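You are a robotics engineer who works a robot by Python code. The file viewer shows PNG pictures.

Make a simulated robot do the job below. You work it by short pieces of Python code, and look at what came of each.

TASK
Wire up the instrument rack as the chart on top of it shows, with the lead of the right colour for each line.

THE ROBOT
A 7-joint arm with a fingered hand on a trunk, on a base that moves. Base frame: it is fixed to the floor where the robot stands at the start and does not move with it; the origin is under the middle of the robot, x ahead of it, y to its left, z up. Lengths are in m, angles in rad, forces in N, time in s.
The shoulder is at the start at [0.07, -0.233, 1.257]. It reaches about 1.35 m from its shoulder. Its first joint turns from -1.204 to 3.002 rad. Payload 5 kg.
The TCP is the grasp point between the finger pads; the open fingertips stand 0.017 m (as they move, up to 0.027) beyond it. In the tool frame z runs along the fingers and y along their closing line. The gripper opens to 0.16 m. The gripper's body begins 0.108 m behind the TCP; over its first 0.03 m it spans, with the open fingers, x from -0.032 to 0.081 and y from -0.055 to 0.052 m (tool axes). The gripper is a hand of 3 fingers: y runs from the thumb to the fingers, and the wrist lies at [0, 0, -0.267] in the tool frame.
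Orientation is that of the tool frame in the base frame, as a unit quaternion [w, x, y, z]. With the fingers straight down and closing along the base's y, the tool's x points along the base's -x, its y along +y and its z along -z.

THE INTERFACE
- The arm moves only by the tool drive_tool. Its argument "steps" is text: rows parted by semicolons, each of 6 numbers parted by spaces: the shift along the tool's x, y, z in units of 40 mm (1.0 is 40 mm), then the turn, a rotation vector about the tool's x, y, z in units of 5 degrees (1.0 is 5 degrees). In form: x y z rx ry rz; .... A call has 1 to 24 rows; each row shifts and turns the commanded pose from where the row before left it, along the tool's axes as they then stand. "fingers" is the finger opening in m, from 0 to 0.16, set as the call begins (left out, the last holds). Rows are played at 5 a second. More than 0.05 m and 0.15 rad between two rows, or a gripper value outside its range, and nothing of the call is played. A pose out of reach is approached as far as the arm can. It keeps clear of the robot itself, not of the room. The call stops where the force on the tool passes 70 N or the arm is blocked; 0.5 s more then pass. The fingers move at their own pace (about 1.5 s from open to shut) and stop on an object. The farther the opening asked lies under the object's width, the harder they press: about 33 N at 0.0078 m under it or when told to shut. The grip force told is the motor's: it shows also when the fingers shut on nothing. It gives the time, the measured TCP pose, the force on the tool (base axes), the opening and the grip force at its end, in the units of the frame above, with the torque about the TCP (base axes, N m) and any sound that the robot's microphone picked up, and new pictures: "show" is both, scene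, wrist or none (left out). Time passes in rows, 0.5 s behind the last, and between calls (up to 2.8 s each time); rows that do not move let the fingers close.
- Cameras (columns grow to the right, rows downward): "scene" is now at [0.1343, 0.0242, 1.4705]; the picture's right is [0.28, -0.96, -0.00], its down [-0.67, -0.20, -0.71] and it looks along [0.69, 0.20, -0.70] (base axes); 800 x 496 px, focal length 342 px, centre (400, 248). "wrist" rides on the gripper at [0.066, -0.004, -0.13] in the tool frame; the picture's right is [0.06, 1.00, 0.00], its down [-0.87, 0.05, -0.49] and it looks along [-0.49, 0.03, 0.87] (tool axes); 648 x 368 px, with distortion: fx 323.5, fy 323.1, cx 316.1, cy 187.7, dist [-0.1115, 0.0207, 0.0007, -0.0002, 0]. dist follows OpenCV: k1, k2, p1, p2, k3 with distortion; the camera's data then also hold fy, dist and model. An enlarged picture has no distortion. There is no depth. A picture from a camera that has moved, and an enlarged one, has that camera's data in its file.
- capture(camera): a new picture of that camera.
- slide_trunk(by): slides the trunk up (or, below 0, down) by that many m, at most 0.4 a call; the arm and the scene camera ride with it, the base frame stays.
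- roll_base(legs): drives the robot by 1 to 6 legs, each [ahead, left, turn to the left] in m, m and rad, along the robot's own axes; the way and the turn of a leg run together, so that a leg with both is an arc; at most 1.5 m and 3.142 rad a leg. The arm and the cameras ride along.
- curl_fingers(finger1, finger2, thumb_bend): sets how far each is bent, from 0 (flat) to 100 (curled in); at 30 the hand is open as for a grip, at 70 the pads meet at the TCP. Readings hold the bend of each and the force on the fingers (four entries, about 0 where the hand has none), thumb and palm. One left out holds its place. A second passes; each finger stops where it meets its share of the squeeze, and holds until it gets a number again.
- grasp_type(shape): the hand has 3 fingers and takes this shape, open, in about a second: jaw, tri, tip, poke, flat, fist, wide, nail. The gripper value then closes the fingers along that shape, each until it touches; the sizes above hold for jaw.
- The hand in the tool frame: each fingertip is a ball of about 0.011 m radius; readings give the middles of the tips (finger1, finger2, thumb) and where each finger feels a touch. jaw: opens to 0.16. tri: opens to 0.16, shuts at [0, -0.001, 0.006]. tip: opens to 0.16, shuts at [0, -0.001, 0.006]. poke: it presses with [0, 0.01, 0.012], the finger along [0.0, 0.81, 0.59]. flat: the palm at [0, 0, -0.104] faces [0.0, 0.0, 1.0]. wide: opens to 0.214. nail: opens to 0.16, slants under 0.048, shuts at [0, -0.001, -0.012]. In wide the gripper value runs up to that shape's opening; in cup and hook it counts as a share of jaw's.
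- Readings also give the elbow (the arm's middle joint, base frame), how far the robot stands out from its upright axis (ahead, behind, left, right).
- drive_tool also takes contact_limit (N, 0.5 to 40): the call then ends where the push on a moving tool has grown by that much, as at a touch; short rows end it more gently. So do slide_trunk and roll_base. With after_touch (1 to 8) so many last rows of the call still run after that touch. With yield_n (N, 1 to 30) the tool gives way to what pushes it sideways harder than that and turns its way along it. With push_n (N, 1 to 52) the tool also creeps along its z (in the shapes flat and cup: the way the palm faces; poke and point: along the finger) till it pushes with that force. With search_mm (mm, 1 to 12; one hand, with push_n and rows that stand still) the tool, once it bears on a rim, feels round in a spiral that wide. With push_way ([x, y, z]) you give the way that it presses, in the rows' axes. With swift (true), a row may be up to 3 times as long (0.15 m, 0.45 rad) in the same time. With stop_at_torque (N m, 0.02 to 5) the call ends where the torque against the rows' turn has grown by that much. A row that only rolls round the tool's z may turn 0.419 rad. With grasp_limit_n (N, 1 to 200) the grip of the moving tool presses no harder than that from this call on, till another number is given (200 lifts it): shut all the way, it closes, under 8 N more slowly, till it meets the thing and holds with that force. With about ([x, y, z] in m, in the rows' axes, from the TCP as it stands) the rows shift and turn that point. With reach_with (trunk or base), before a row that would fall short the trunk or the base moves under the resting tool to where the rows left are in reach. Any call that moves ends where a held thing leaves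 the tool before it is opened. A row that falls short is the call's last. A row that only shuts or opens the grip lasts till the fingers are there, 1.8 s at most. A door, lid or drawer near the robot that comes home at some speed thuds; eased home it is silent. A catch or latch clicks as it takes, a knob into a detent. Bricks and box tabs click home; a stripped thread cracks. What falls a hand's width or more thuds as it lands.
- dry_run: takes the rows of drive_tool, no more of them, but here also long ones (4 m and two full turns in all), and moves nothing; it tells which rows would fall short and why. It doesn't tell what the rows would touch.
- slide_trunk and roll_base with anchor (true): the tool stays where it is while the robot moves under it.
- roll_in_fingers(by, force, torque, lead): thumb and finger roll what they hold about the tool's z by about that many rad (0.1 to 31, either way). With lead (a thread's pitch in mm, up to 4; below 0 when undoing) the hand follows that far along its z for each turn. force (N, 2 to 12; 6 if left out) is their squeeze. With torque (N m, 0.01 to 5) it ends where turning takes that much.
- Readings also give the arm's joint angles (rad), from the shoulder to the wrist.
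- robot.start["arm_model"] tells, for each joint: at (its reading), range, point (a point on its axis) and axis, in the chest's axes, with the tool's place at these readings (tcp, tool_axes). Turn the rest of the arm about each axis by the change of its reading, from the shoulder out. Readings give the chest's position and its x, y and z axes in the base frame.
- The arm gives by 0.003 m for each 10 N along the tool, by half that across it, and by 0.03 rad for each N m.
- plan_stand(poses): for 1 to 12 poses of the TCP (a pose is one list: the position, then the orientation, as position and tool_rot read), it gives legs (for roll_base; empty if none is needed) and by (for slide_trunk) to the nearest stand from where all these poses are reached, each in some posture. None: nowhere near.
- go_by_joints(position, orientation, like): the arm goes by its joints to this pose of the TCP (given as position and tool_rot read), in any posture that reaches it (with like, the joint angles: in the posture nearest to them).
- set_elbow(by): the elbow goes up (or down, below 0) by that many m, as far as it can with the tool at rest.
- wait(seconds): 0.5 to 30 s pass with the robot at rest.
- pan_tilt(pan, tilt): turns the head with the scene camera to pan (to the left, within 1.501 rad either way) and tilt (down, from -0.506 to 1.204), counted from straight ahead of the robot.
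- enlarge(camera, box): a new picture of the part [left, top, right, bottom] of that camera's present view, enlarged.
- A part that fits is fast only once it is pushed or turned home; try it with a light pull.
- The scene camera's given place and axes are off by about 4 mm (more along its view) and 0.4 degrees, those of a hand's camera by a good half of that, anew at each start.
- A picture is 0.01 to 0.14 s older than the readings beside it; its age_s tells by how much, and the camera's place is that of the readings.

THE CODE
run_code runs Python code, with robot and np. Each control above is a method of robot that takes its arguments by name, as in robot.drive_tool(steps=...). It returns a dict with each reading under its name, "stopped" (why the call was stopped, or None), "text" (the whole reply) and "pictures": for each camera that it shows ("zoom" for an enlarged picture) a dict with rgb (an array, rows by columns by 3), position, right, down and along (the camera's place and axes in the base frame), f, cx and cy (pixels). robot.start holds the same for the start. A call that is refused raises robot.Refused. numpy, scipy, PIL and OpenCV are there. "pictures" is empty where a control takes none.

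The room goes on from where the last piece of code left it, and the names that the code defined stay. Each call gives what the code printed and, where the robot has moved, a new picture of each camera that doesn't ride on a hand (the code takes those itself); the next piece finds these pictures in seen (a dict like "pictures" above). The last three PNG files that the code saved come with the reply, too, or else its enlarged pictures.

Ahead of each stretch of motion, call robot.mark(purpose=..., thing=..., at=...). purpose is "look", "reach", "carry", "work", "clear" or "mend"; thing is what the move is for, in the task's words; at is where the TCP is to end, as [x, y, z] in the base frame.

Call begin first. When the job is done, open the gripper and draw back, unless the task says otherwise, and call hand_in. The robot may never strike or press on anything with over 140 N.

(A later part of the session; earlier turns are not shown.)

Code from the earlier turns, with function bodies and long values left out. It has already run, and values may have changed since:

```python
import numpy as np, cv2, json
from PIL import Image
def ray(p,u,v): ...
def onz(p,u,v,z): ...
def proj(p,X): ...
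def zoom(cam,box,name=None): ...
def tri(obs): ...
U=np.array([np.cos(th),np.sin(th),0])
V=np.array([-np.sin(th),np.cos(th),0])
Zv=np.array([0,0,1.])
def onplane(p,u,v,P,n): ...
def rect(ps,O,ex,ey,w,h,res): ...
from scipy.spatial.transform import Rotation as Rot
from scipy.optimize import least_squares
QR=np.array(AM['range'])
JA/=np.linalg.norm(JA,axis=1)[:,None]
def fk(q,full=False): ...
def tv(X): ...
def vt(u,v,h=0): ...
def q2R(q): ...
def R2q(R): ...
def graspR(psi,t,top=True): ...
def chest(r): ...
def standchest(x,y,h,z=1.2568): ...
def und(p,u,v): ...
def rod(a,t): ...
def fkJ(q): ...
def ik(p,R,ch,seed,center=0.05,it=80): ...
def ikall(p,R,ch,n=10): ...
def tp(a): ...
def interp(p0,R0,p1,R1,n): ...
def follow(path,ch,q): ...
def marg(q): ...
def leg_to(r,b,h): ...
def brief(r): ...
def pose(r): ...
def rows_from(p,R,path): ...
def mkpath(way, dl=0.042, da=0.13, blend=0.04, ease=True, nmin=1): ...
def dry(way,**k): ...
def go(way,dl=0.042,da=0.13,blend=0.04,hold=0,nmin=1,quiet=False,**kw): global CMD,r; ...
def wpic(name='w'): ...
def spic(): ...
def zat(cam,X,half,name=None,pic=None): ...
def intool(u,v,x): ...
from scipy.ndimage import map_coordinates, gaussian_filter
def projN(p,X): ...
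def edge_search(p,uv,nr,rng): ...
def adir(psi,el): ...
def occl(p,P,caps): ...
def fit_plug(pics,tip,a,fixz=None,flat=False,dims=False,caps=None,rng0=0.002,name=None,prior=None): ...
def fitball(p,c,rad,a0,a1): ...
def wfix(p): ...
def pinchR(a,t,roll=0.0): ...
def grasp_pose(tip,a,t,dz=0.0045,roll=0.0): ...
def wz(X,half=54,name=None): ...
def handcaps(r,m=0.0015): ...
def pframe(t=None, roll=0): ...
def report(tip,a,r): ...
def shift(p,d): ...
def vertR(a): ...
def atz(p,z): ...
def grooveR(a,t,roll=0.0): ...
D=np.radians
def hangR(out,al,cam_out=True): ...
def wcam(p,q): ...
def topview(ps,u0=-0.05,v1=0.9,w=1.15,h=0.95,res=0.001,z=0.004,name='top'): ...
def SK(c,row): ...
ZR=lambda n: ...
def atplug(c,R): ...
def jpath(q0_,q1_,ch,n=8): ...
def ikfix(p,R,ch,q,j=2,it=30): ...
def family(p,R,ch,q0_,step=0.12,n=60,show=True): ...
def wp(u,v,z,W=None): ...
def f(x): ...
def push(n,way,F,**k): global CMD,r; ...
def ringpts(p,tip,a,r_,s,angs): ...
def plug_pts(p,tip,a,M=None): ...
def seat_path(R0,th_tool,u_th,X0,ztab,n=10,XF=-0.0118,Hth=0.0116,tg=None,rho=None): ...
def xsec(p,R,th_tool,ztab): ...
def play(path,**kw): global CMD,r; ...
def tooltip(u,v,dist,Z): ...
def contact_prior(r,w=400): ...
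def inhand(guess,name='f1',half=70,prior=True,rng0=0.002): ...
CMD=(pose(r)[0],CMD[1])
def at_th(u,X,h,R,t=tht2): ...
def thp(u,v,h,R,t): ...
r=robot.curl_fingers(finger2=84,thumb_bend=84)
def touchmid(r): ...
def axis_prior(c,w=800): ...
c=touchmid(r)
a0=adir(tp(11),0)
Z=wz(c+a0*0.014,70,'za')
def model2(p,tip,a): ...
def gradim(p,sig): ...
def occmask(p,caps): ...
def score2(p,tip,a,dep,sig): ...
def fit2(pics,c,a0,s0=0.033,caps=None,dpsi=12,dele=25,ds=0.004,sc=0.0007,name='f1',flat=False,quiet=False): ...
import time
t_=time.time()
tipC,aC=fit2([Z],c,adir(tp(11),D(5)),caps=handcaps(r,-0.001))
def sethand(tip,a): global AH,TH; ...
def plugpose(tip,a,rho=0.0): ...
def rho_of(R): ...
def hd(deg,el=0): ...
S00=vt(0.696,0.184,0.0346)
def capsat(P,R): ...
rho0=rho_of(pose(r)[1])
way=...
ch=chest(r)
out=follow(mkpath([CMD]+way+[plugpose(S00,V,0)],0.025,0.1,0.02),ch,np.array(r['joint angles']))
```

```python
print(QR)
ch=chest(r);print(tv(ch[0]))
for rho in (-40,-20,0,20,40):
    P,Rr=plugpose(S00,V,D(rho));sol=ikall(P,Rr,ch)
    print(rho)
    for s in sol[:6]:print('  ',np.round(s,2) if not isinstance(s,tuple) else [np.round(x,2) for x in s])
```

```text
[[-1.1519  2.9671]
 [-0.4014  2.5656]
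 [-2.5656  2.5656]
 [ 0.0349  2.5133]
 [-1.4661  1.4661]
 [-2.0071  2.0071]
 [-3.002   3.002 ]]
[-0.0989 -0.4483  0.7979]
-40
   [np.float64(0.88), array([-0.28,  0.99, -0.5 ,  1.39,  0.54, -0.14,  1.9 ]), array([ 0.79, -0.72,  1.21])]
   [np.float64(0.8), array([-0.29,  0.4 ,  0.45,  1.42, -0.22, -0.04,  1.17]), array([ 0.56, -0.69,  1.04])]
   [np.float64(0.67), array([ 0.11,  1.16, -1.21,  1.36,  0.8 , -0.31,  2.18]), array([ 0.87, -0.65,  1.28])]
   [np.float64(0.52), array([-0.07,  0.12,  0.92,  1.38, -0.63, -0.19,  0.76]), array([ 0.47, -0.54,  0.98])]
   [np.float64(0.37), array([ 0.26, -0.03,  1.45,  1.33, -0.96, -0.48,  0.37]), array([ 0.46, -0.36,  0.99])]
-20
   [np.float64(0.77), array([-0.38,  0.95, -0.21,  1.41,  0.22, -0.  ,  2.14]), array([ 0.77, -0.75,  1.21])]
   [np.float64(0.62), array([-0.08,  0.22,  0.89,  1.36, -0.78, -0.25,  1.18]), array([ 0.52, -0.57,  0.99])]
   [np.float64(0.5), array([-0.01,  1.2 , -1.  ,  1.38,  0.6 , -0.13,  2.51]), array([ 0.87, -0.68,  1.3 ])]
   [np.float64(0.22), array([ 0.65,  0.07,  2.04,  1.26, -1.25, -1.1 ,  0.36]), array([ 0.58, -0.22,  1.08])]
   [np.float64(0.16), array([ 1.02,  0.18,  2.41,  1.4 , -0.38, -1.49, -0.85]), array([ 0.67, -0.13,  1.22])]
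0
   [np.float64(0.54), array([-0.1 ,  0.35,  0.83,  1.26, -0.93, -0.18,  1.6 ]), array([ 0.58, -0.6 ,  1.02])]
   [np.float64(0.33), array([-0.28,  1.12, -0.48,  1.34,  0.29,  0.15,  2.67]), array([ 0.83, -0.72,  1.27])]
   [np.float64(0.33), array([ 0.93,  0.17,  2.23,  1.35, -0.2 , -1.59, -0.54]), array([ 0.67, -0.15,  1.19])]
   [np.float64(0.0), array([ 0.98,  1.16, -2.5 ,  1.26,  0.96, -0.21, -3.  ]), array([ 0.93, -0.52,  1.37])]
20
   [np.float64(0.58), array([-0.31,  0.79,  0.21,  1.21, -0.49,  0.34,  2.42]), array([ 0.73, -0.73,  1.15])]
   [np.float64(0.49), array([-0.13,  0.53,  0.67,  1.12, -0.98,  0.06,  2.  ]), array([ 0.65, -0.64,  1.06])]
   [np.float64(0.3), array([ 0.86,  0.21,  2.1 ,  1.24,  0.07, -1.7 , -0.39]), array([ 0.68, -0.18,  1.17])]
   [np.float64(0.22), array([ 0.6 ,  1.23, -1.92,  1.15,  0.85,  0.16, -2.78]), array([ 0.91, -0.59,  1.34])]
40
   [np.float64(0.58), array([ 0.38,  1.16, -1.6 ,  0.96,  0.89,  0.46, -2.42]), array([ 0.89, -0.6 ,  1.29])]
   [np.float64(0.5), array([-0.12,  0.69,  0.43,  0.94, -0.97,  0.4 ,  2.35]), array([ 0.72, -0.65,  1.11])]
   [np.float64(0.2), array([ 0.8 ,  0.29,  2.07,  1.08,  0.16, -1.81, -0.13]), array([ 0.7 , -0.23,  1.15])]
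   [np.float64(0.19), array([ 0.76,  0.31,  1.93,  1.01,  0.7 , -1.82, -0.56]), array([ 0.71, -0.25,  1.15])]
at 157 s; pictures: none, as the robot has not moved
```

```python
print(JA.round(2))
qn=np.array(r['joint angles'])
print('now');fam=family(*CMD,ch,qn)
print('all now')
for s in ikall(*CMD,ch,n=20):print('  ',[np.round(x,2) for x in s])
print('socket');fam=family(*plugpose(S00,V,0),ch,np.array([-0.1,0.35,0.83,1.26,-0.93,-0.18,1.6]))
```

```text
[[ 0.   -1.   -0.  ]
 [ 0.54  0.   -0.84]
 [ 0.78  0.39  0.5 ]
 [-0.47 -0.18  0.87]
 [ 0.73  0.48  0.49]
 [-0.55  0.83 -0.  ]
 [ 0.01  0.   -1.  ]]
now
  -0.51 [-0.0811  0.4747 -0.1346  1.3606 -1.9753 -2.4628 -1.2203] [ 0.3861 -0.4003  0.2925]
  -0.35 [-0.0422  0.6058 -0.362   1.3995 -1.8147 -2.2873 -1.1953] [ 0.4435 -0.3832  0.3251]
  -0.17 [ 0.0252  0.7207 -0.589   1.4411 -1.6335 -2.1308 -1.216 ] [ 0.4906 -0.3578  0.3603]
  0.00 [ 0.1088  0.8135 -0.8034  1.4851 -1.4238 -2.0062 -1.2911] [ 0.5262 -0.3311  0.3947]
  0.09 [ 0.1946  0.8843 -0.9948  1.528  -1.1887 -1.919  -1.4144] [ 0.552  -0.3083  0.4256]
  0.14 [ 0.2775  0.9367 -1.1666  1.5653 -0.939  -1.8632 -1.5671] [ 0.5703 -0.2895  0.452 ]
  0.18 [ 0.3596  0.9736 -1.3292  1.5944 -0.6833 -1.8288 -1.733 ] [ 0.5828 -0.2728  0.474 ]
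  0.20 [ 0.4431  0.9962 -1.4896  1.6144 -0.4255 -1.8088 -1.9036] [ 0.5906 -0.2561  0.4918]
  0.21 [ 0.527   1.0046 -1.6493  1.625  -0.1666 -1.7991 -2.0758] [ 0.5941 -0.2385  0.5055]
  0.21 [ 0.6082  0.9987 -1.8069  1.6263  0.094  -1.7979 -2.2494] [ 0.5932 -0.2192  0.5149]
  0.20 [ 0.6831  0.9786 -1.96    1.6181  0.3572 -1.8054 -2.4246] [ 0.5881 -0.1981  0.5202]
  0.18 [ 0.7495  0.9442 -2.1072  1.5999  0.6228 -1.8231 -2.6008] [ 0.5782 -0.1747  0.5215]
  0.15 [ 0.8078  0.8955 -2.2514  1.5717  0.8891 -1.8551 -2.7746] [ 0.5631 -0.1484  0.5195]
  0.06 [ 0.8617  0.8307 -2.401   1.534   1.1517 -1.909  -2.9376] [ 0.5415 -0.1181  0.5153]
  -0.07 [ 0.9155  0.7458 -2.5697  1.4894  1.4018 -1.9962 -3.0723] [ 0.5111 -0.0819  0.5105]
  -0.20 [ 0.9666  0.6372 -2.7653  1.4429  1.6254 -2.1252 -3.1555] [ 0.4692 -0.041   0.5057]
  -0.41 [ 1.002   0.5083 -2.9783  1.3992  1.8158 -2.2887 -3.1782] [ 0.4153 -0.0018  0.4989]
all now
   [np.float64(0.35), array([-0.2 , -0.06,  0.28,  1.56,  0.98, -0.2 ,  1.6 ]), array([ 0.34, -0.56,  0.98])]
   [np.float64(0.17), array([ 0.33,  0.96, -1.27,  1.59, -0.77, -1.84, -1.67]), array([ 0.84, -0.55,  1.21])]
   [np.float64(0.0), array([ 0.85, -0.4 ,  2.27,  1.6 , -0.62, -0.02,  0.54]), array([ 0.36, -0.07,  1.17])]
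socket
  -0.53 [ 1.1637  0.9274 -3.098   1.2029  1.1938 -0.5194  3.5319] [ 0.5933 -0.1077  0.6264]
  -0.41 [ 1.1159  1.0461 -2.848   1.2284  1.0893 -0.3624  3.4144] [ 0.624  -0.159   0.6345]
  -0.31 [ 1.0147  1.1408 -2.5796  1.251   0.9866 -0.2397  3.3076] [ 0.6441 -0.2075  0.6342]
  -0.21 [ 0.8683  1.2061 -2.3007  1.2694  0.8938 -0.1492  3.2158] [ 0.6553 -0.2487  0.6288]
  -0.14 [ 0.6932  1.2455 -2.0188  1.284   0.8114 -0.0822  3.1372] [ 0.6609 -0.2829  0.6211]
  -0.06 [ 0.5033  1.2646 -1.7371  1.2962  0.7352 -0.0296  3.0662] [ 0.6629 -0.3123  0.612 ]
  0.00 [ 0.3085  1.2668 -1.4561  1.307   0.6596  0.0151  2.9971] [ 0.6624 -0.3396  0.6014]
  0.08 [ 0.1167  1.2524 -1.1756  1.3174  0.5778  0.0558  2.9237] [ 0.6593 -0.3668  0.5885]
  0.16 [-0.0628  1.2187 -0.8963  1.3277  0.4818  0.0948  2.8388] [ 0.6528 -0.3957  0.5719]
  0.27 [-0.2165  1.1605 -0.6223  1.338   0.3615  0.1318  2.7341] [ 0.641  -0.4275  0.5492]
  0.40 [-0.3267  1.0735 -0.3628  1.3468  0.2085  0.1623  2.6029] [ 0.6207 -0.4607  0.5181]
  0.55 [-0.3818  0.9611 -0.1287  1.3511  0.0251  0.1768  2.447 ] [ 0.59   -0.4899  0.4784]
  0.73 [-0.3859  0.8343  0.0791  1.3481 -0.176   0.1665  2.2762] [ 0.5496 -0.5084  0.4331]
  0.80 [-0.3512  0.7036  0.2697  1.3366 -0.381   0.1266  2.1005] [ 0.5021 -0.5116  0.3864]
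  0.86 [-0.2878  0.5761  0.4539  1.3173 -0.5794  0.0551  1.9265] [ 0.451  -0.4976  0.3426]
  0.70 [-0.2023  0.4573  0.64    1.2918 -0.7636 -0.0482  1.7591] [ 0.4001 -0.467   0.3056]
  0.54 [-0.0993  0.3522  0.833   1.2628 -0.9285 -0.181   1.6019] [ 0.353  -0.4219  0.2784]
  0.39 [ 0.0175  0.2657  1.0347  1.2326 -1.0714 -0.339   1.4563] [ 0.3134 -0.366   0.2632]
  0.27 [ 0.144   0.2016  1.2447  1.2034 -1.1922 -0.5167  1.3216] [ 0.284  -0.3037  0.2607]
  0.17 [ 0.2763  0.1624  1.461   1.1766 -1.2917 -0.7086  1.1945] [ 0.2664 -0.2396  0.2703]
  0.10 [ 0.4101  0.1486  1.6808  1.1541 -1.3694 -0.9103  1.069 ] [ 0.2608 -0.1774  0.2907]
  0.05 [ 0.5416  0.1583  1.9     1.1388 -1.4195 -1.1173  0.934 ] [ 0.2662 -0.1205  0.32  ]
  0.05 [ 0.6665  0.1848  2.1071  1.1395 -1.4172 -1.3186  0.7659] [ 0.2793 -0.0709  0.3556]
  0.16 [ 0.7709  0.2061  2.2558  1.1728 -1.3054 -1.4705  0.5353] [ 0.2891 -0.0319  0.3901]
  0.26 [ 0.8394  0.2047  2.3101  1.2275 -1.0936 -1.541   0.2775] [ 0.288  -0.0056  0.4144]
  0.25 [ 0.8833  0.1927  2.3108  1.2782 -0.8456 -1.5693  0.0281] [0.2821 0.0122 0.4308]
  0.28 [ 0.9123  0.1797  2.2869  1.3167 -0.584  -1.5817 -0.2123] [0.276  0.0245 0.4423]
  0.31 [ 0.9301  0.1706  2.2507  1.3412 -0.3154 -1.587  -0.447 ] [0.2722 0.0323 0.45  ]
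  0.36 [ 0.939   0.1681  2.2093  1.351  -0.0436 -1.5888 -0.6788] [0.2719 0.0362 0.4548]
  0.40 [ 0.941   0.1742  2.1681  1.3459  0.2288 -1.5879 -0.9102] [0.2761 0.0368 0.4572]
  0.42 [ 0.9384  0.1903  2.1326  1.326   0.499  -1.5839 -1.1439] [0.2856 0.0344 0.4582]
  0.43 [ 0.934   0.2175  2.1093  1.2917  0.7636 -1.5744 -1.3824] [0.3007 0.0297 0.4593]
  0.45 [ 0.9324  0.2575  2.1081  1.2444  1.0172 -1.5528 -1.6288] [0.3221 0.0232 0.4624]
  0.22 [ 0.943   0.3148  2.1494  1.1893  1.245  -1.5004 -1.8848] [0.3515 0.0165 0.4718]
  0.07 [ 0.9842  0.3985  2.2709  1.1459  1.3958 -1.3759 -2.1305] [0.3921 0.0113 0.4956]
  0.04 [ 1.0513  0.506   2.4612  1.1364  1.4265 -1.1816 -2.3185] [0.4406 0.0034 0.5323]
  -0.10 [ 1.1141  0.6267  2.6699  1.1485  1.3875 -0.9705 -2.4628] [ 0.4906 -0.0157  0.5693]
at 157 s; pictures: none, as the robot has not moved
```

```python
def jp2(qa,qb,n=9,show=True):
    o=[]
    for k in np.linspace(0,1,n):
        p,R,J,pts=fkJ(qa+(qb-qa)*k);p=ch[1]@p+ch[0];R=ch[1]@R;a=R@AH
        o.append((p,R))
        if show:print('  tip',tv(p+R@TH).round(3),'head %.0f el %.0f rho %.0f'%(np.degrees(np.arctan2(a@V,a@U)),np.degrees(np.arcsin(a[2])),np.degrees(rho_of(R))),'wrist',tv(ch[1]@pts[5]+ch[0]).round(2),'elbow',tv(ch[1]@pts[3]+ch[0]).round(2))
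    return o
PL1=plugpose(vt(0.615,0.02,0.06),hd(20,9),rho0)
qa=follow(mkpath([CMD,PL1],0.02),ch,qn)[-1][0];print(qa,marg(qa))
PH=plugpose(vt(0.696,0.11,0.06),V,0)
fam=family(*PH,ch,np.array([-0.1,0.35,0.83,1.26,-0.93,-0.18,1.6]),show=False)
for qb in fam[::6]:
    if marg(qb)<0.1:continue
    o=jp2(qa,qb,show=False);dev=max(np.linalg.norm(x[0]-(o[0][0]+(o[-1][0]-o[0][0])*k)) for x,k in zip(o,np.linspace(0,1,9)))
    rot=sum(Rot.from_matrix(a[1].T@b[1]).magnitude() for a,b in zip(o[:-1],o[1:]))
    print(qb.round(2),'dev %.3f rot %.0f minh %.3f maxv %.3f'%(dev,np.degrees(rot),min(tv(x[0])[2] for x in o),max(tv(x[0])[1] for x in o)))
jp2(qa,ik(*PH,ch,np.array([-0.29,0.58,0.45,1.32,-0.58,0.05,1.93]))[0]);
```

```text
[ 0.3786  1.0372 -1.3016  1.696  -0.839  -1.8316 -1.6624] 0.175554741012651
[-0.18  1.33 -0.96  1.44  0.65  0.05  2.89] dev 0.174 rot 323 minh -0.093 maxv 0.077
[-0.52  1.21 -0.41  1.46  0.43  0.13  2.73] dev 0.188 rot 320 minh -0.105 maxv 0.077
[-0.62  0.96  0.04  1.48  0.05  0.19  2.45] dev 0.209 rot 317 minh -0.113 maxv 0.080
[-0.52  0.68  0.39  1.46 -0.4   0.14  2.12] dev 0.239 rot 315 minh -0.093 maxv 0.125
[-0.33  0.43  0.73  1.42 -0.81 -0.03  1.81] dev 0.258 rot 315 minh -0.039 maxv 0.196
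[-0.08  0.24  1.1   1.36 -1.16 -0.32  1.54] dev 0.275 rot 316 minh 0.036 maxv 0.277
  tip [0.615 0.02  0.06 ] head 20 el 9 rho -5 wrist [ 0.34 -0.06  0.15] elbow [ 0.6  -0.28  0.5 ]
  tip [ 0.563  0.059 -0.002] head 1 el -9 rho 24 wrist [0.32 0.01 0.17] elbow [ 0.58 -0.28  0.47]
  tip [ 0.504  0.1   -0.047] head -16 el -34 rho 44 wrist [0.32 0.06 0.19] elbow [ 0.55 -0.3   0.43]
  tip [ 0.455  0.144 -0.07 ] head -37 el -61 rho 54 wrist [0.35 0.09 0.21] elbow [ 0.53 -0.32  0.4 ]
  tip [ 0.429  0.187 -0.068] head -125 el -80 rho -5 wrist [0.4  0.11 0.22] elbow [ 0.5  -0.35  0.37]
  tip [ 0.441  0.218 -0.047] head 157 el -60 rho -52 wrist [0.46 0.09 0.22] elbow [ 0.47 -0.39  0.35]
  tip [ 0.495  0.226 -0.016] head 134 el -36 rho -41 wrist [0.54 0.04 0.22] elbow [ 0.45 -0.43  0.33]
  tip [0.585 0.193 0.021] head 113 el -15 rho -23 wrist [ 0.62 -0.04  0.21] elbow [ 0.41 -0.48  0.32]
  tip [0.696 0.11  0.06 ] head 90 el -0 rho -0 wrist [ 0.69 -0.16  0.19] elbow [ 0.38 -0.53  0.31]
at 157 s; pictures: none, as the robot has not moved
```

```python
for rho in (15,25,35):
    PH=plugpose(vt(0.696,0.11,0.06),V,D(rho))
    fam=family(*PH,ch,np.array([0.5,1.2,-1.76,1.05,0.87,0.3,-2.6]),show=False)
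    print('rho',rho)
    for qb in fam[::3]:
        if marg(qb)<0.08:continue
        o=jp2(qa,qb,show=False);dev=max(np.linalg.norm(x[0]-(o[0][0]+(o[-1][0]-o[0][0])*k)) for x,k in zip(o,np.linspace(0,1,9)))
        rot=sum(Rot.from_matrix(a[1].T@b[1]).magnitude() for a,b in zip(o[:-1],o[1:]))
        print(qb.round(2),'m %.2f dev %.3f rot %.0f minh %.3f maxv %.3f'%(marg(qb),dev,np.degrees(rot),min(tv(x[0])[2] for x in o),max(tv(x[0])[1] for x in o)))
PH=plugpose(vt(0.696,0.11,0.06),V,D(25));qb=ik(*PH,ch,np.array([0.5,1.2,-1.76,1.05,0.87,0.3,-2.6]))[0];print(qb)
o=jp2(qa,qb,n=13)
dry([PL1]+o[1:],dl=0.03,da=0.1,blend=0.0);
```

```text
rho 15
[ 0.83  1.29 -2.33  1.3   1.01  0.02 -2.85] m 0.15 dev 0.156 rot 98 minh -0.087 maxv 0.084
[ 0.64  1.33 -2.05  1.32  0.93  0.08 -2.91] m 0.09 dev 0.158 rot 101 minh -0.087 maxv 0.082
rho 25
[-0.07  1.31 -1.08  1.29  0.7   0.34 -2.91] m 0.10 dev 0.187 rot 115 minh -0.112 maxv 0.077
[ 0.13  1.33 -1.36  1.28  0.78  0.3  -2.84] m 0.16 dev 0.181 rot 112 minh -0.108 maxv 0.079
[ 0.33  1.33 -1.64  1.26  0.87  0.26 -2.78] m 0.22 dev 0.176 rot 110 minh -0.104 maxv 0.083
[ 0.53  1.31 -1.92  1.25  0.95  0.21 -2.72] m 0.28 dev 0.172 rot 107 minh -0.101 maxv 0.086
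[ 0.71  1.28 -2.2   1.23  1.03  0.14 -2.66] m 0.34 dev 0.170 rot 104 minh -0.099 maxv 0.088
[ 0.87  1.23 -2.47  1.2   1.13  0.05 -2.59] m 0.09 dev 0.172 rot 101 minh -0.101 maxv 0.088
rho 35
[ 0.74  1.22 -2.33  1.1   1.18  0.16 -2.39] m 0.24 dev 0.188 rot 109 minh -0.115 maxv 0.093
[ 0.58  1.26 -2.05  1.13  1.08  0.26 -2.46] m 0.39 dev 0.186 rot 111 minh -0.113 maxv 0.093
[ 0.4   1.29 -1.77  1.16  0.98  0.33 -2.53] m 0.47 dev 0.186 rot 114 minh -0.115 maxv 0.092
[ 0.22  1.29 -1.49  1.18  0.89  0.39 -2.6 ] m 0.40 dev 0.189 rot 116 minh -0.117 maxv 0.089
[ 0.03  1.29 -1.22  1.2   0.79  0.44 -2.67] m 0.33 dev 0.192 rot 119 minh -0.121 maxv 0.086
[-0.14  1.27 -0.95  1.22  0.67  0.49 -2.76] m 0.24 dev 0.196 rot 121 minh -0.124 maxv 0.083
[-0.3   1.23 -0.68  1.24  0.53  0.54 -2.86] m 0.14 dev 0.200 rot 124 minh -0.128 maxv 0.082
[ 0.3597  1.326  -1.6815  1.2591  0.8788  0.2488 -2.7732]
  tip [0.615 0.02  0.06 ] head 20 el 9 rho -5 wrist [ 0.34 -0.06  0.15] elbow [ 0.6  -0.28  0.5 ]
  tip [ 0.634 -0.004  0.011] head 17 el 2 rho -6 wrist [ 0.37 -0.06  0.14] elbow [ 0.61 -0.28  0.51]
  tip [ 0.649 -0.019 -0.032] head 15 el -5 rho -5 wrist [ 0.4  -0.06  0.12] elbow [ 0.62 -0.29  0.52]
  tip [ 0.66  -0.024 -0.07 ] head 15 el -12 rho -3 wrist [ 0.43 -0.07  0.12] elbow [ 0.63 -0.29  0.53]
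  tip [ 0.67  -0.019 -0.099] head 17 el -18 rho -0 wrist [ 0.46 -0.07  0.11] elbow [ 0.63 -0.3   0.54]
  tip [ 0.679 -0.004 -0.118] head 22 el -23 rho 4 wrist [ 0.5  -0.08  0.11] elbow [ 0.64 -0.31  0.55]
  tip [ 0.688  0.017 -0.126] head 29 el -25 rho 10 wrist [ 0.53 -0.09  0.11] elbow [ 0.64 -0.31  0.56]
  tip [ 0.697  0.042 -0.121] head 38 el -26 rho 16 wrist [ 0.57 -0.1   0.11] elbow [ 0.65 -0.32  0.58]
  tip [ 0.704  0.068 -0.104] head 48 el -24 rho 22 wrist [ 0.61 -0.11  0.12] elbow [ 0.65 -0.32  0.59]
  tip [ 0.709  0.091 -0.075] head 59 el -20 rho 26 wrist [ 0.64 -0.12  0.13] elbow [ 0.66 -0.33  0.6 ]
  tip [ 0.71   0.107 -0.036] head 69 el -14 rho 28 wrist [ 0.68 -0.13  0.15] elbow [ 0.66 -0.34  0.61]
  tip [0.705 0.114 0.01 ] head 79 el -7 rho 28 wrist [ 0.71 -0.14  0.16] elbow [ 0.67 -0.34  0.62]
  tip [0.696 0.11  0.06 ] head 90 el -0 rho 25 wrist [ 0.75 -0.16  0.18] elbow [ 0.67 -0.35  0.63]
23 rows; dry: every row is in reach
fingertips at the last pose, as now bent (base frame): [[1.098, -0.252, 0.814], [1.082, -0.262, 0.791], [1.069, -0.254, 0.813]]
at 157 s; pictures: scene
```

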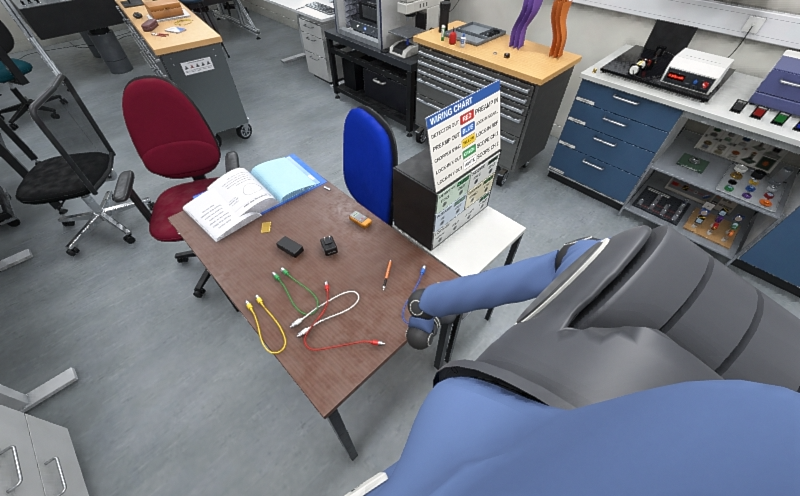

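```python
def cway(elm,hm,rhom,rhoe):
    return [plugpose(vt(0.615,0.005,0.035),hd(16,5),rho0),plugpose(vt(0.635,0.02,0.055),hd(hm-8,elm*0.7),D(rhom*0.3)),plugpose(vt(0.66,0.05,0.065),hd(hm+12,elm),D(rhom)),plugpose(vt(0.685,0.085,0.06),hd(72,elm*0.5),D(rhoe)),plugpose(vt(0.696,0.115,0.045),V,D(rhoe))]
for elm in (-8,-16,-24,-32):
  for hm,rhom in ((25,15),(35,15),(25,0)):
    way=cway(elm,hm,rhom,28);path=mkpath([CMD]+way,0.025,0.11,0.02)
    d=robot.dry_run(steps='; '.join(rows_from(*CMD,path[:24])));out=follow(path,ch,qn)
    print(elm,hm,rhom,len(path),d['text'][:110].replace('\n',' '),'| mine',max(e for q,e in out).round(3),out[-1][0].round(2),'maxdq %.2f'%max(np.abs(a[0]-b[0]).max() for a,b in zip(out[:-1],out[1:])))
```

```text
-8 25 15 17 every row is in reach fingertips at the last pose, as now bent (base frame): [[1.101, -0.248, 0.798], [1.083,  | mine 0.0 [ 0.36  1.28 -1.7   1.19  0.91  0.28 -2.69] maxdq 0.92
-8 35 15 16 every row is in reach fingertips at the last pose, as now bent (base frame): [[1.101, -0.248, 0.798], [1.083,  | mine 0.0 [ 0.36  1.28 -1.7   1.19  0.91  0.28 -2.69] maxdq 1.36
-8 25 0 17 every row is in reach fingertips at the last pose, as now bent (base frame): [[1.101, -0.248, 0.798], [1.083,  | mine 0.0 [ 0.37  1.28 -1.7   1.19  0.91  0.28 -2.69] maxdq 0.64
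-16 25 15 17 every row is in reach fingertips at the last pose, as now bent (base frame): [[1.101, -0.248, 0.798], [1.083,  | mine 0.0 [ 0.35  1.28 -1.67  1.19  0.9   0.29 -2.7 ] maxdq 0.45
-16 35 15 16 every row is in reach fingertips at the last pose, as now bent (base frame): [[1.101, -0.248, 0.798], [1.083,  | mine 0.0 [ 0.36  1.28 -1.69  1.19  0.91  0.28 -2.69] maxdq 0.62
-16 25 0 18 every row is in reach fingertips at the last pose, as now bent (base frame): [[1.101, -0.248, 0.798], [1.083,  | mine 0.0 [ 0.34  1.28 -1.67  1.19  0.9   0.29 -2.7 ] maxdq 0.41
-24 25 15 18 every row is in reach fingertips at the last pose, as now bent (base frame): [[1.101, -0.248, 0.798], [1.083,  | mine 0.0 [ 0.3   1.29 -1.6   1.19  0.88  0.3  -2.72] maxdq 0.32
-24 35 15 17 every row is in reach fingertips at the last pose, as now bent (base frame): [[1.101, -0.248, 0.798], [1.083,  | mine 0.0 [ 0.34  1.28 -1.67  1.19  0.9   0.29 -2.7 ] maxdq 0.47
-24 25 0 19 every row is in reach fingertips at the last pose, as now bent (base frame): [[1.101, -0.248, 0.798], [1.084,  | mine 0.0 [ 0.28  1.29 -1.58  1.19  0.87  0.31 -2.72] maxdq 0.22
-32 25 15 19 every row is in reach fingertips at the last pose, as now bent (base frame): [[1.101, -0.248, 0.798], [1.083,  | mine 0.0 [ 0.24  1.29 -1.51  1.2   0.85  0.32 -2.74] maxdq 0.21
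-32 35 15 19 every row is in reach fingertips at the last pose, as now bent (base frame): [[1.101, -0.248, 0.798], [1.083,  | mine 0.0 [ 0.31  1.29 -1.62  1.19  0.88  0.3  -2.71] maxdq 0.31
-32 25 0 20 every row is in reach fingertips at the last pose, as now bent (base frame): [[1.101, -0.248, 0.798], [1.083,  | mine 0.0 [ 0.21  1.29 -1.47  1.2   0.83  0.33 -2.75] maxdq 0.21
at 157 s; pictures: scene
```

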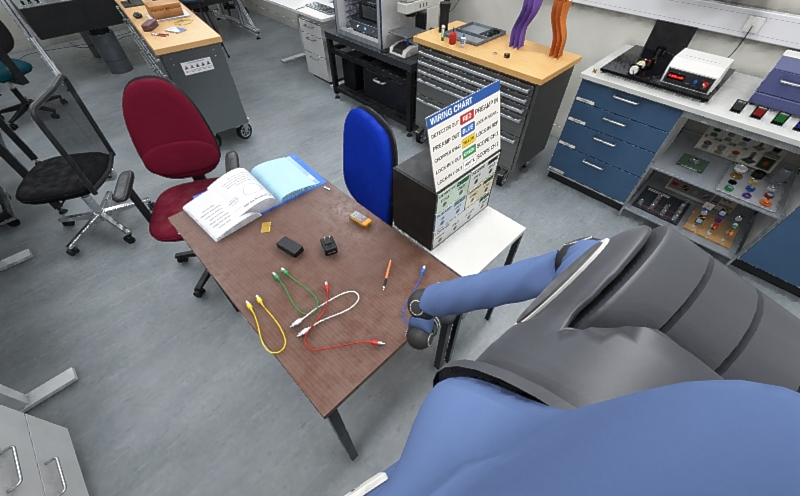

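```python
way=cway(-24,25,0,28);way[0]=plugpose(vt(0.612,0.002,0.035),hd(16,5),rho0)
robot.mark(purpose='carry',thing='blue plug to LOCK-IN SIGNAL',at=[float(x) for x in way[-1][0]])
go(way,dl=0.025,da=0.10,blend=0.02)
w=wpic('w')
```

```text
{'time': 161.6, 'stopped': None, 'position': [1.076, -0.2517, 0.7959], 'tool_rot': [-0.444, 0.74, 0.399, 0.31], 'contact_force': [0.1, 0.4, -1.0], 'wrist_torque': [0.01, -0.02, -0.03], 'width': 0.0153, 'finger_force': 16.1, 'fingertips': [[0.0149, 0.0207, 0.0065], [-0.015, 0.0171, 0.0052], [0.0001, -0.0051, 0.0015]], 'finger forces': [0.1, 16.3, 0.0, 0.1, 16.1, 0.0], 'joint angles': [0.377, 1.29, -1.721, 1.196, 0.922, 0.278, -2.693], 'robot x, y, heading': [0.1391, -0.4681, 1.175], 'trunk travel left (down, up)': [-0.928, 0.012]}
EXTRA {'touch': [None, [-0.0115, 0.0119, 0.003], [-0.0036, -0.0004, 0.0023]], "joints allow a turn about the tool's z of": [6.283, -0.349]}
err mm [0.2901 0.0727 0.6861] deg [ 0.1145 -0.0773  0.0826]
at 162 s; pictures: scene, w.png
```

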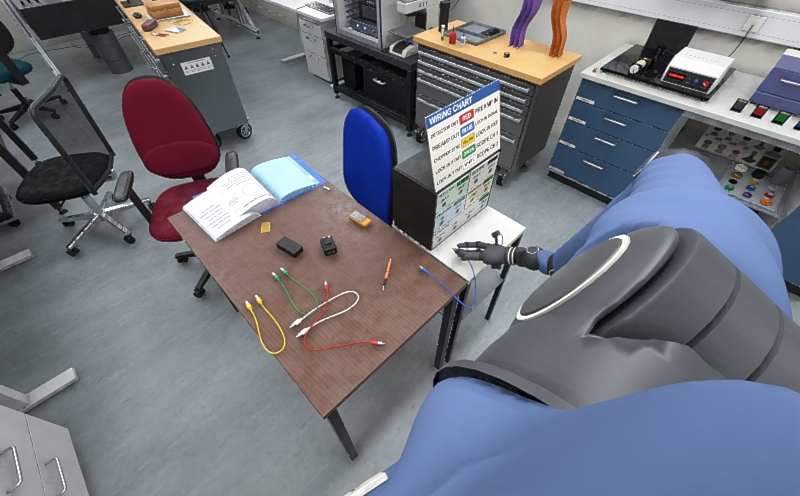

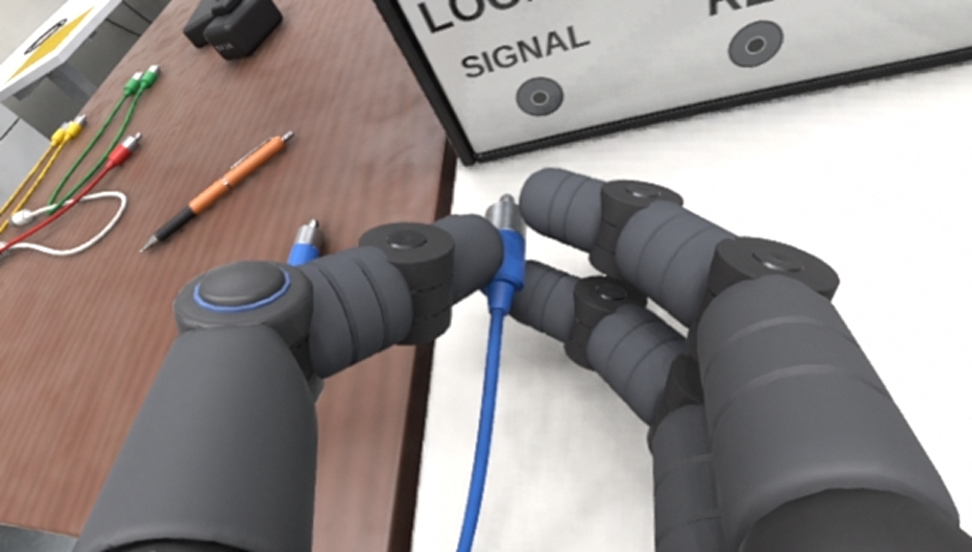

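```python
Wn=wfix(w)
def onv(p,u,v,vv):
    o=p['position'];d=ray(p,u,v);d=d[1] if isinstance(d,tuple) else d
    return o+d*((vv-tv(o)[1])/(d@V))
X0=onv(Wn,*und(Wn,540/1.5,97/1.5),0.184);X1=onv(Wn,*und(Wn,755/1.5,44/1.5),0.184);print(tv(X0),tv(X1))
Za=wz(X0,54,'za');Zb=wz(X1,54,'zb')
p,R=pose(r)
Zs=zat('scene',vt(0.70,0.14,0.04),67,'zs')
```

```text
[0.7049 0.184  0.0325] [0.7939 0.184  0.033 ]
at 162 s; pictures: za.png, zb.png, zs.png
```

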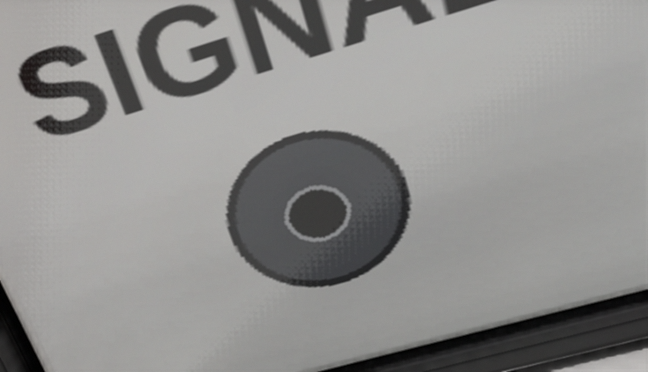

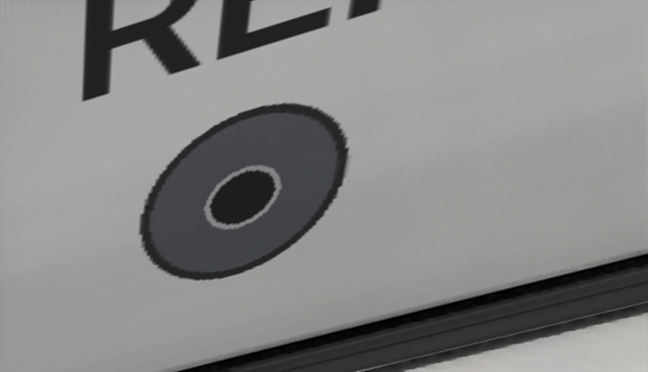

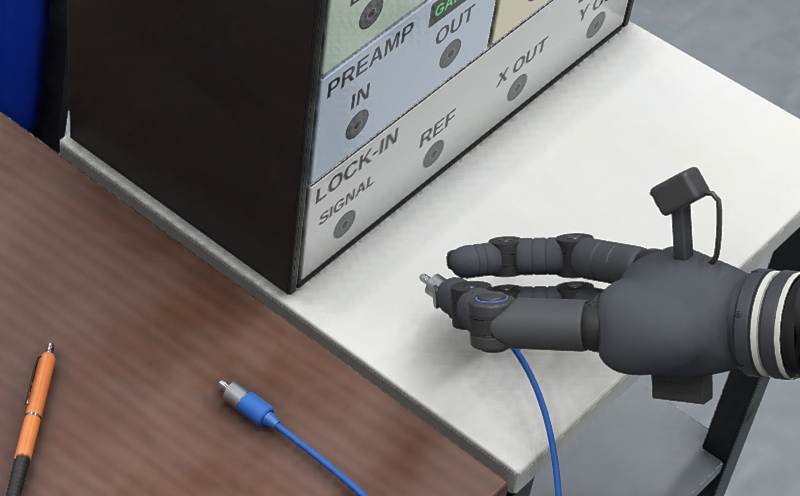

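```python
def sock_edges(p,X,rad,rng=0.002):
    ph=np.linspace(0,2*np.pi,48,endpoint=False)[:,None]
    for rm in (rng,rng/2,0.0005):
        P=X+rad*(U*np.cos(ph)+Zv*np.sin(ph));uv=projN(p,P);tg=projN(p,P+1e-4*(-U*np.sin(ph)+Zv*np.cos(ph)))-uv;tg/=np.linalg.norm(tg,axis=1)[:,None];nr=np.column_stack([-tg[:,1],tg[:,0]])
        q,ok,st=edge_search(p,uv,nr,max(2,rm*p['f']/np.linalg.norm(X-p['position'])))
        vv=tv(X)[1];Q=np.array([tv(onv(p,a,b,vv)) for a,b in q[ok]])
        f=lambda x:(np.hypot(Q[:,0]-x[0],Q[:,2]-x[1])-x[2])*1e3
        s=least_squares(f,[tv(X)[0],tv(X)[2],rad],loss='cauchy',f_scale=0.15,x_scale=1e-3);X=vt(s.x[0],vv,s.x[1]);rad=s.x[2]
    good=np.abs(s.fun)<0.3
    return X,rad,good.sum(),np.median(np.abs(s.fun))
for Zp,X in ((Za,X0),(Zb,X1)):
    Xs,rad,n,res=sock_edges(Zp,X,0.011,0.003);print(tv(Xs),rad,n,res,'cam',tv(Zp['position']))
    Zp['sock']=Xs;Zp['rad']=rad
c=touchmid(r);p,R=pose(r)
Z=wz(c+V*0.014,70,'za')
tipC,aC=fit2([Z],c,R@AH,caps=handcaps(r,-0.001),dpsi=6,dele=10);report(tipC,aC,r)
print('scene socket',tv(onv(Zs,344,224,0.184)),tv(onv(Zs,433,153,0.184)),'plug tip px pred',projN(Zs,tipC),'seen (420,275)')
```

```text
[0.7048 0.184  0.0323] 0.010491625482858459 48 0.03209981548454779 cam [ 0.7373 -0.0003  0.1631]
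[0.7941 0.184  0.0326] 0.010475157918498266 48 0.01852533369702848 cam [ 0.7373 -0.0003  0.1631]
fit: tv [0.697  0.1128 0.0481] head 87.5 el 1.0 s 32.2 off 0.6 0.7 n 40 res 0.57 sd deg [0.1 0.3]
f1 s 16.6 right 19.3 up 9.6 | f2 s 32.8 right 6.6 up -12.5 | th s 30.1 right -7.7 up 10.4 | 
scene socket [0.6936 0.184  0.0341] [0.7836 0.184  0.0345] plug tip px pred [[436.0041 265.634 ]] seen (420,275)
at 162 s; pictures: za.png, f1.png
```

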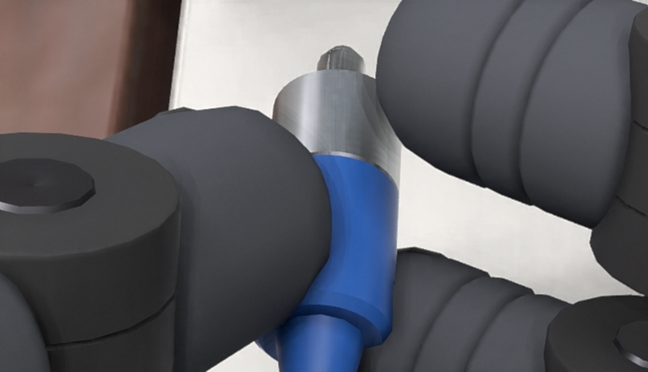

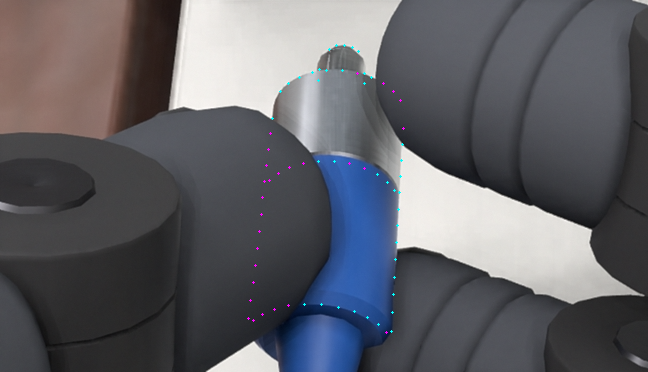

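```python
def rescale(Zp,k): return Zp['position']+(Zp['sock']-Zp['position'])*k
k=0.09/(tv(Zb['sock'])[0]-tv(Za['sock'])[0]);S0w=rescale(Za,k);S1w=rescale(Zb,k);print(k,tv(S0w),tv(S1w),Za['rad']*k)
Xs,rad,n,res=sock_edges(Zs,onv(Zs,344,224,tv(S0w)[1]),0.0106,0.002);print(tv(Xs),rad,n,res)
Xs1,rad,n,res=sock_edges(Zs,onv(Zs,433,153,tv(S0w)[1]),0.0106,0.002);print(tv(Xs1),rad,n,res)
dS=S0w-Xs;dS-=Zs['along']*(dS@Zs['along']);print('scene shift',dS)
Zs2=dict(Zs,position=Zs['position']+dS)
def onray(p,u,v): 
    d=ray(p,u,v);return d[1] if isinstance(d,tuple) else d
def tri2(obs):
    A=np.zeros((3,3));b=np.zeros(3)
    for p,u,v in obs:
        d=onray(p,u,v);d=d/np.linalg.norm(d);M=np.eye(3)-np.outer(d,d);A+=M;b+=M@p['position']
    X=np.linalg.solve(A,b);return X,[np.linalg.norm(np.cross(X-p['position'],onray(p,u,v)/np.linalg.norm(onray(p,u,v))))*1e3 for p,u,v in obs]
im=cv2.resize(Zs['rgb'][245:325,400:500],None,fx=8,fy=8,interpolation=cv2.INTER_CUBIC)
for tt,aa,col in ((tipC,aC,(255,0,0)),(p+R@TH,R@AH,(0,255,0))):
    for w_ in projN(Zs2,model2(Zs2,tt,aa)[0]):cv2.circle(im,(int((w_[0]-400)*8),int((w_[1]-245)*8)),2,col,-1)
Image.fromarray(im).save('c.png')
```

```text
1.0067773097451018 [0.7045 0.1852 0.0314] [0.7945 0.1852 0.0317] 0.010562730478485395
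[0.6959 0.1852 0.031 ] 0.01052135523713212 47 0.001110329557229943
[0.7861 0.1852 0.0312] 0.010627988276643132 44 0.00350949519501223
scene shift [ 0.0059 -0.0041  0.0032]
at 162 s; pictures: c.png
```

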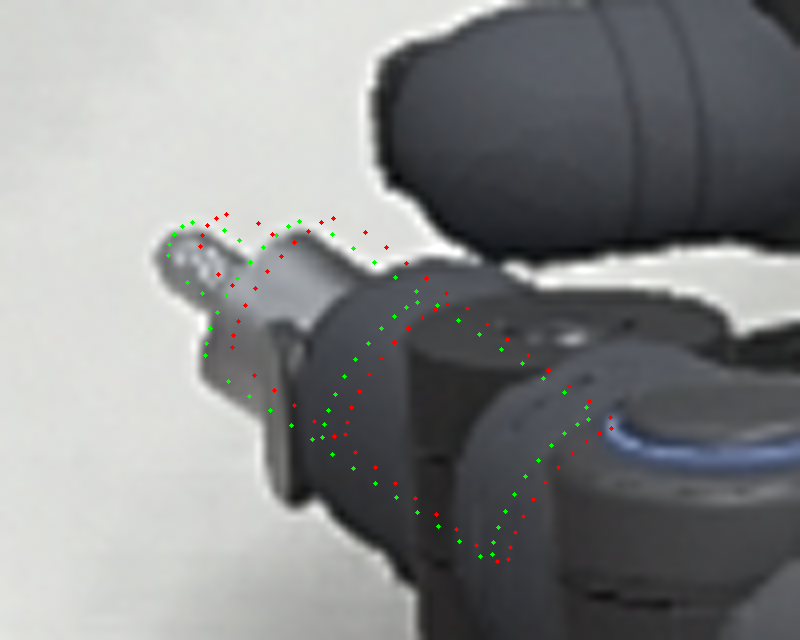

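```python
RHOI=D(28)
way=[plugpose(S0w-V*0.03+Zv*0.002,V,RHOI),plugpose(S0w-V*0.009,V,RHOI)]
dry(way+[plugpose(S0w+V*0.012,V,RHOI)],dl=0.015)
go(way,dl=0.015,da=0.1,blend=0.01,hold=1)
p,R=pose(r);print(tv(p+R@TH))
Z=wz(S0w-V*0.02,80,'za');Zs=zat('scene',S0w-V*0.01-dS,67,'zs')
```

```text
7 rows; dry: every row is in reach
fingertips at the last pose, as now bent (base frame): [[1.138, -0.174, 0.784], [1.12, -0.184, 0.761], [1.108, -0.176, 0.784]]
{'time': 163.3, 'stopped': None, 'position': [1.1053, -0.1991, 0.7819], 'tool_rot': [-0.444, 0.741, 0.398, 0.31], 'contact_force': [0.5, -1.0, -0.6], 'wrist_torque': [0.02, 0.01, 0.01], 'width': 0.0153, 'finger_force': 16.0, 'fingertips': [[0.0149, 0.0207, 0.0065], [-0.015, 0.0171, 0.0052], [0.0001, -0.0051, 0.0015]], 'finger forces': [0.0, 16.2, 0.0, 0.1, 16.2, 0.1], 'joint angles': [0.429, 1.218, -1.686, 1.079, 0.843, 0.314, -2.662], 'robot x, y, heading': [0.1391, -0.4681, 1.175], 'trunk travel left (down, up)': [-0.928, 0.012]}
EXTRA {'touch': [None, [-0.0119, 0.0119, 0.0025], [-0.0031, 0.0, 0.0017]], "joints allow a turn about the tool's z of": [6.283, -0.524]}
err mm [-0.0413 -1.6064  0.281 ] deg [ 0.0991  0.009  -0.0479]
[0.7051 0.1747 0.0317]
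at 164 s; pictures: scene, za.png, zs.png
```

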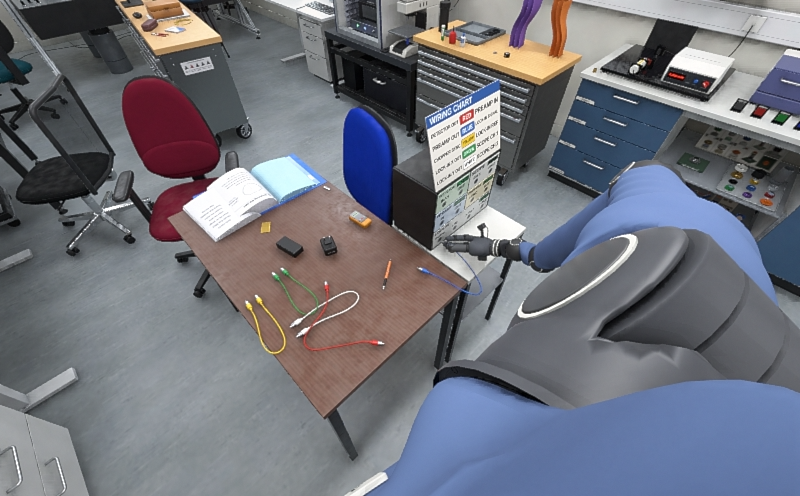

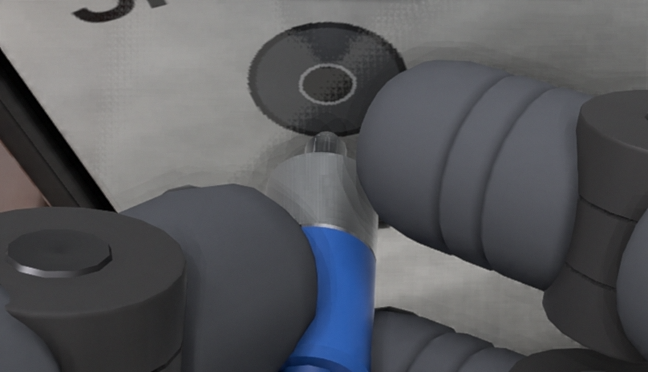

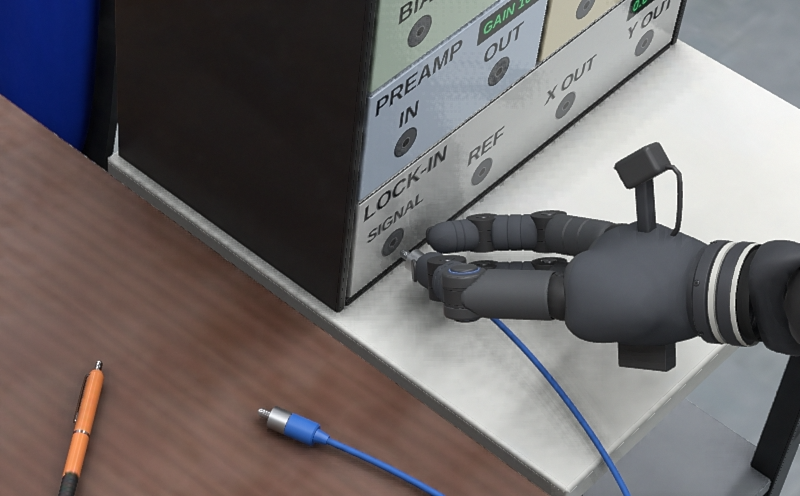

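```python
Xs2,rad,n,res=sock_edges(Z,S0w,0.01056,0.002);print(tv(Xs2),rad,n,res)
uvA=projN(Za,Za['sock'])[0];uvB=projN(Z,Xs2)[0]
Xt,e=tri2([(Za,*uvA),(Z,*uvB)]);print('tri',tv(Xt),e)
Xs,rad,n,res=sock_edges(Zs,onv(Zs,393,242,tv(S0w)[1]),0.0106,0.002);print(tv(Xs),rad,n,res)
dS=Xs2-Xs;dS-=Zs['along']*(dS@Zs['along']);Zs2=dict(Zs,position=Zs['position']+dS)
def over(Zp,box,items,k=8,name='c'):
    im=cv2.resize(Zp['rgb'][box[1]:box[3],box[0]:box[2]],None,fx=k,fy=k,interpolation=cv2.INTER_CUBIC)
    for P,col in items:
        for w_ in projN(Zp,P):cv2.circle(im,(int((w_[0]-box[0])*k),int((w_[1]-box[1])*k)),2,col,-1)
    Image.fromarray(im).save(name+'.png')
tt,aa=p+R@TH,R@AH
over(Zs2,(370,215,470,295),[(model2(Zs2,tt,aa)[0],(0,255,0)),(tt+V*np.linspace(0,tv(Xs2)[1]-tv(tt)[1],5)[:,None],(255,0,0))])
over(Z,(220,0,440,240),[(model2(Z,tt,aa)[0],(0,255,0)),(tt+V*np.linspace(0,tv(Xs2)[1]-tv(tt)[1],5)[:,None],(255,0,0))],k=3,name='d')
```

```text
[0.704  0.1852 0.0303] 0.010594104845329326 37 0.04403917903374362
tri [0.7054 0.1808 0.0345] [np.float64(0.04848274152988667), np.float64(0.048482741529620677)]
[0.6962 0.1852 0.0306] 0.010592438224048284 36 0.04279017836131792
at 164 s; pictures: c.png, d.png
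```

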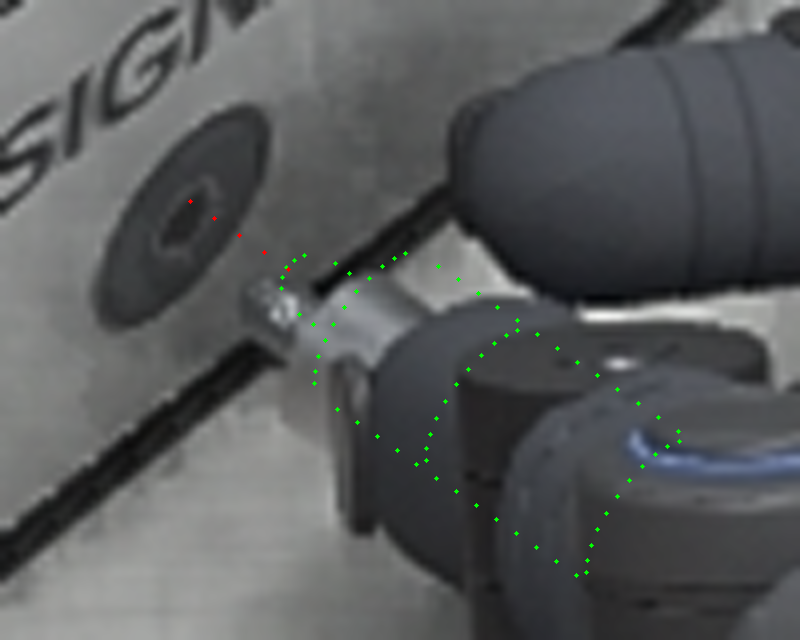

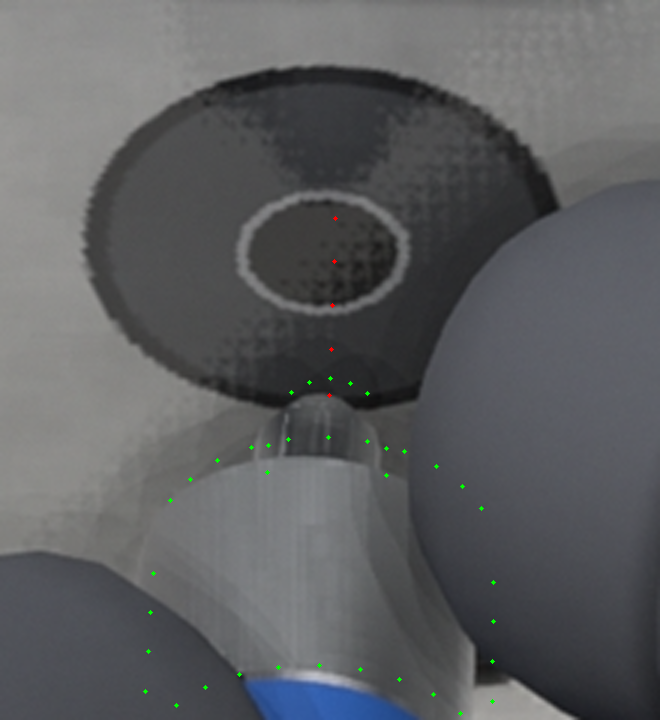

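```python
c=touchmid(r)
tipC,aC=fit2([Z,Zs2],c,R@AH,s0=0.035,caps=handcaps(r,-0.0015),dpsi=6,dele=10,sc=0.002,name=None);report(tipC,aC,r)
print('socket - tip (mm, u v h)',(tv(Xs2)-tv(tipC))*1e3)
tt,aa=tipC,aC
over(Zs2,(370,215,470,295),[(model2(Zs2,tt,aa)[0],(0,255,0)),(tt+V*np.linspace(0,tv(Xs2)[1]-tv(tt)[1],5)[:,None],(255,0,0))])
over(Z,(220,0,440,372),[(model2(Z,tt,aa)[0],(0,255,0)),(tt+V*np.linspace(0,tv(Xs2)[1]-tv(tt)[1],5)[:,None],(255,0,0))],k=2,name='d')
```

```text
fit: tv [0.7012 0.1797 0.022 ] head 93.4 el -12.6 s 41.4 off -0.6 -2.0 n 67 res 0.82 sd deg [0.3 0.5]
f1 s 30.3 right 21.7 up 15.1 | f2 s 39.6 right 7.4 up -9.8 | th s 40.8 right -6.5 up 13.4 | 
socket - tip (mm, u v h) [2.7928 5.5607 8.288 ]
at 164 s; pictures: c.png, d.png
```

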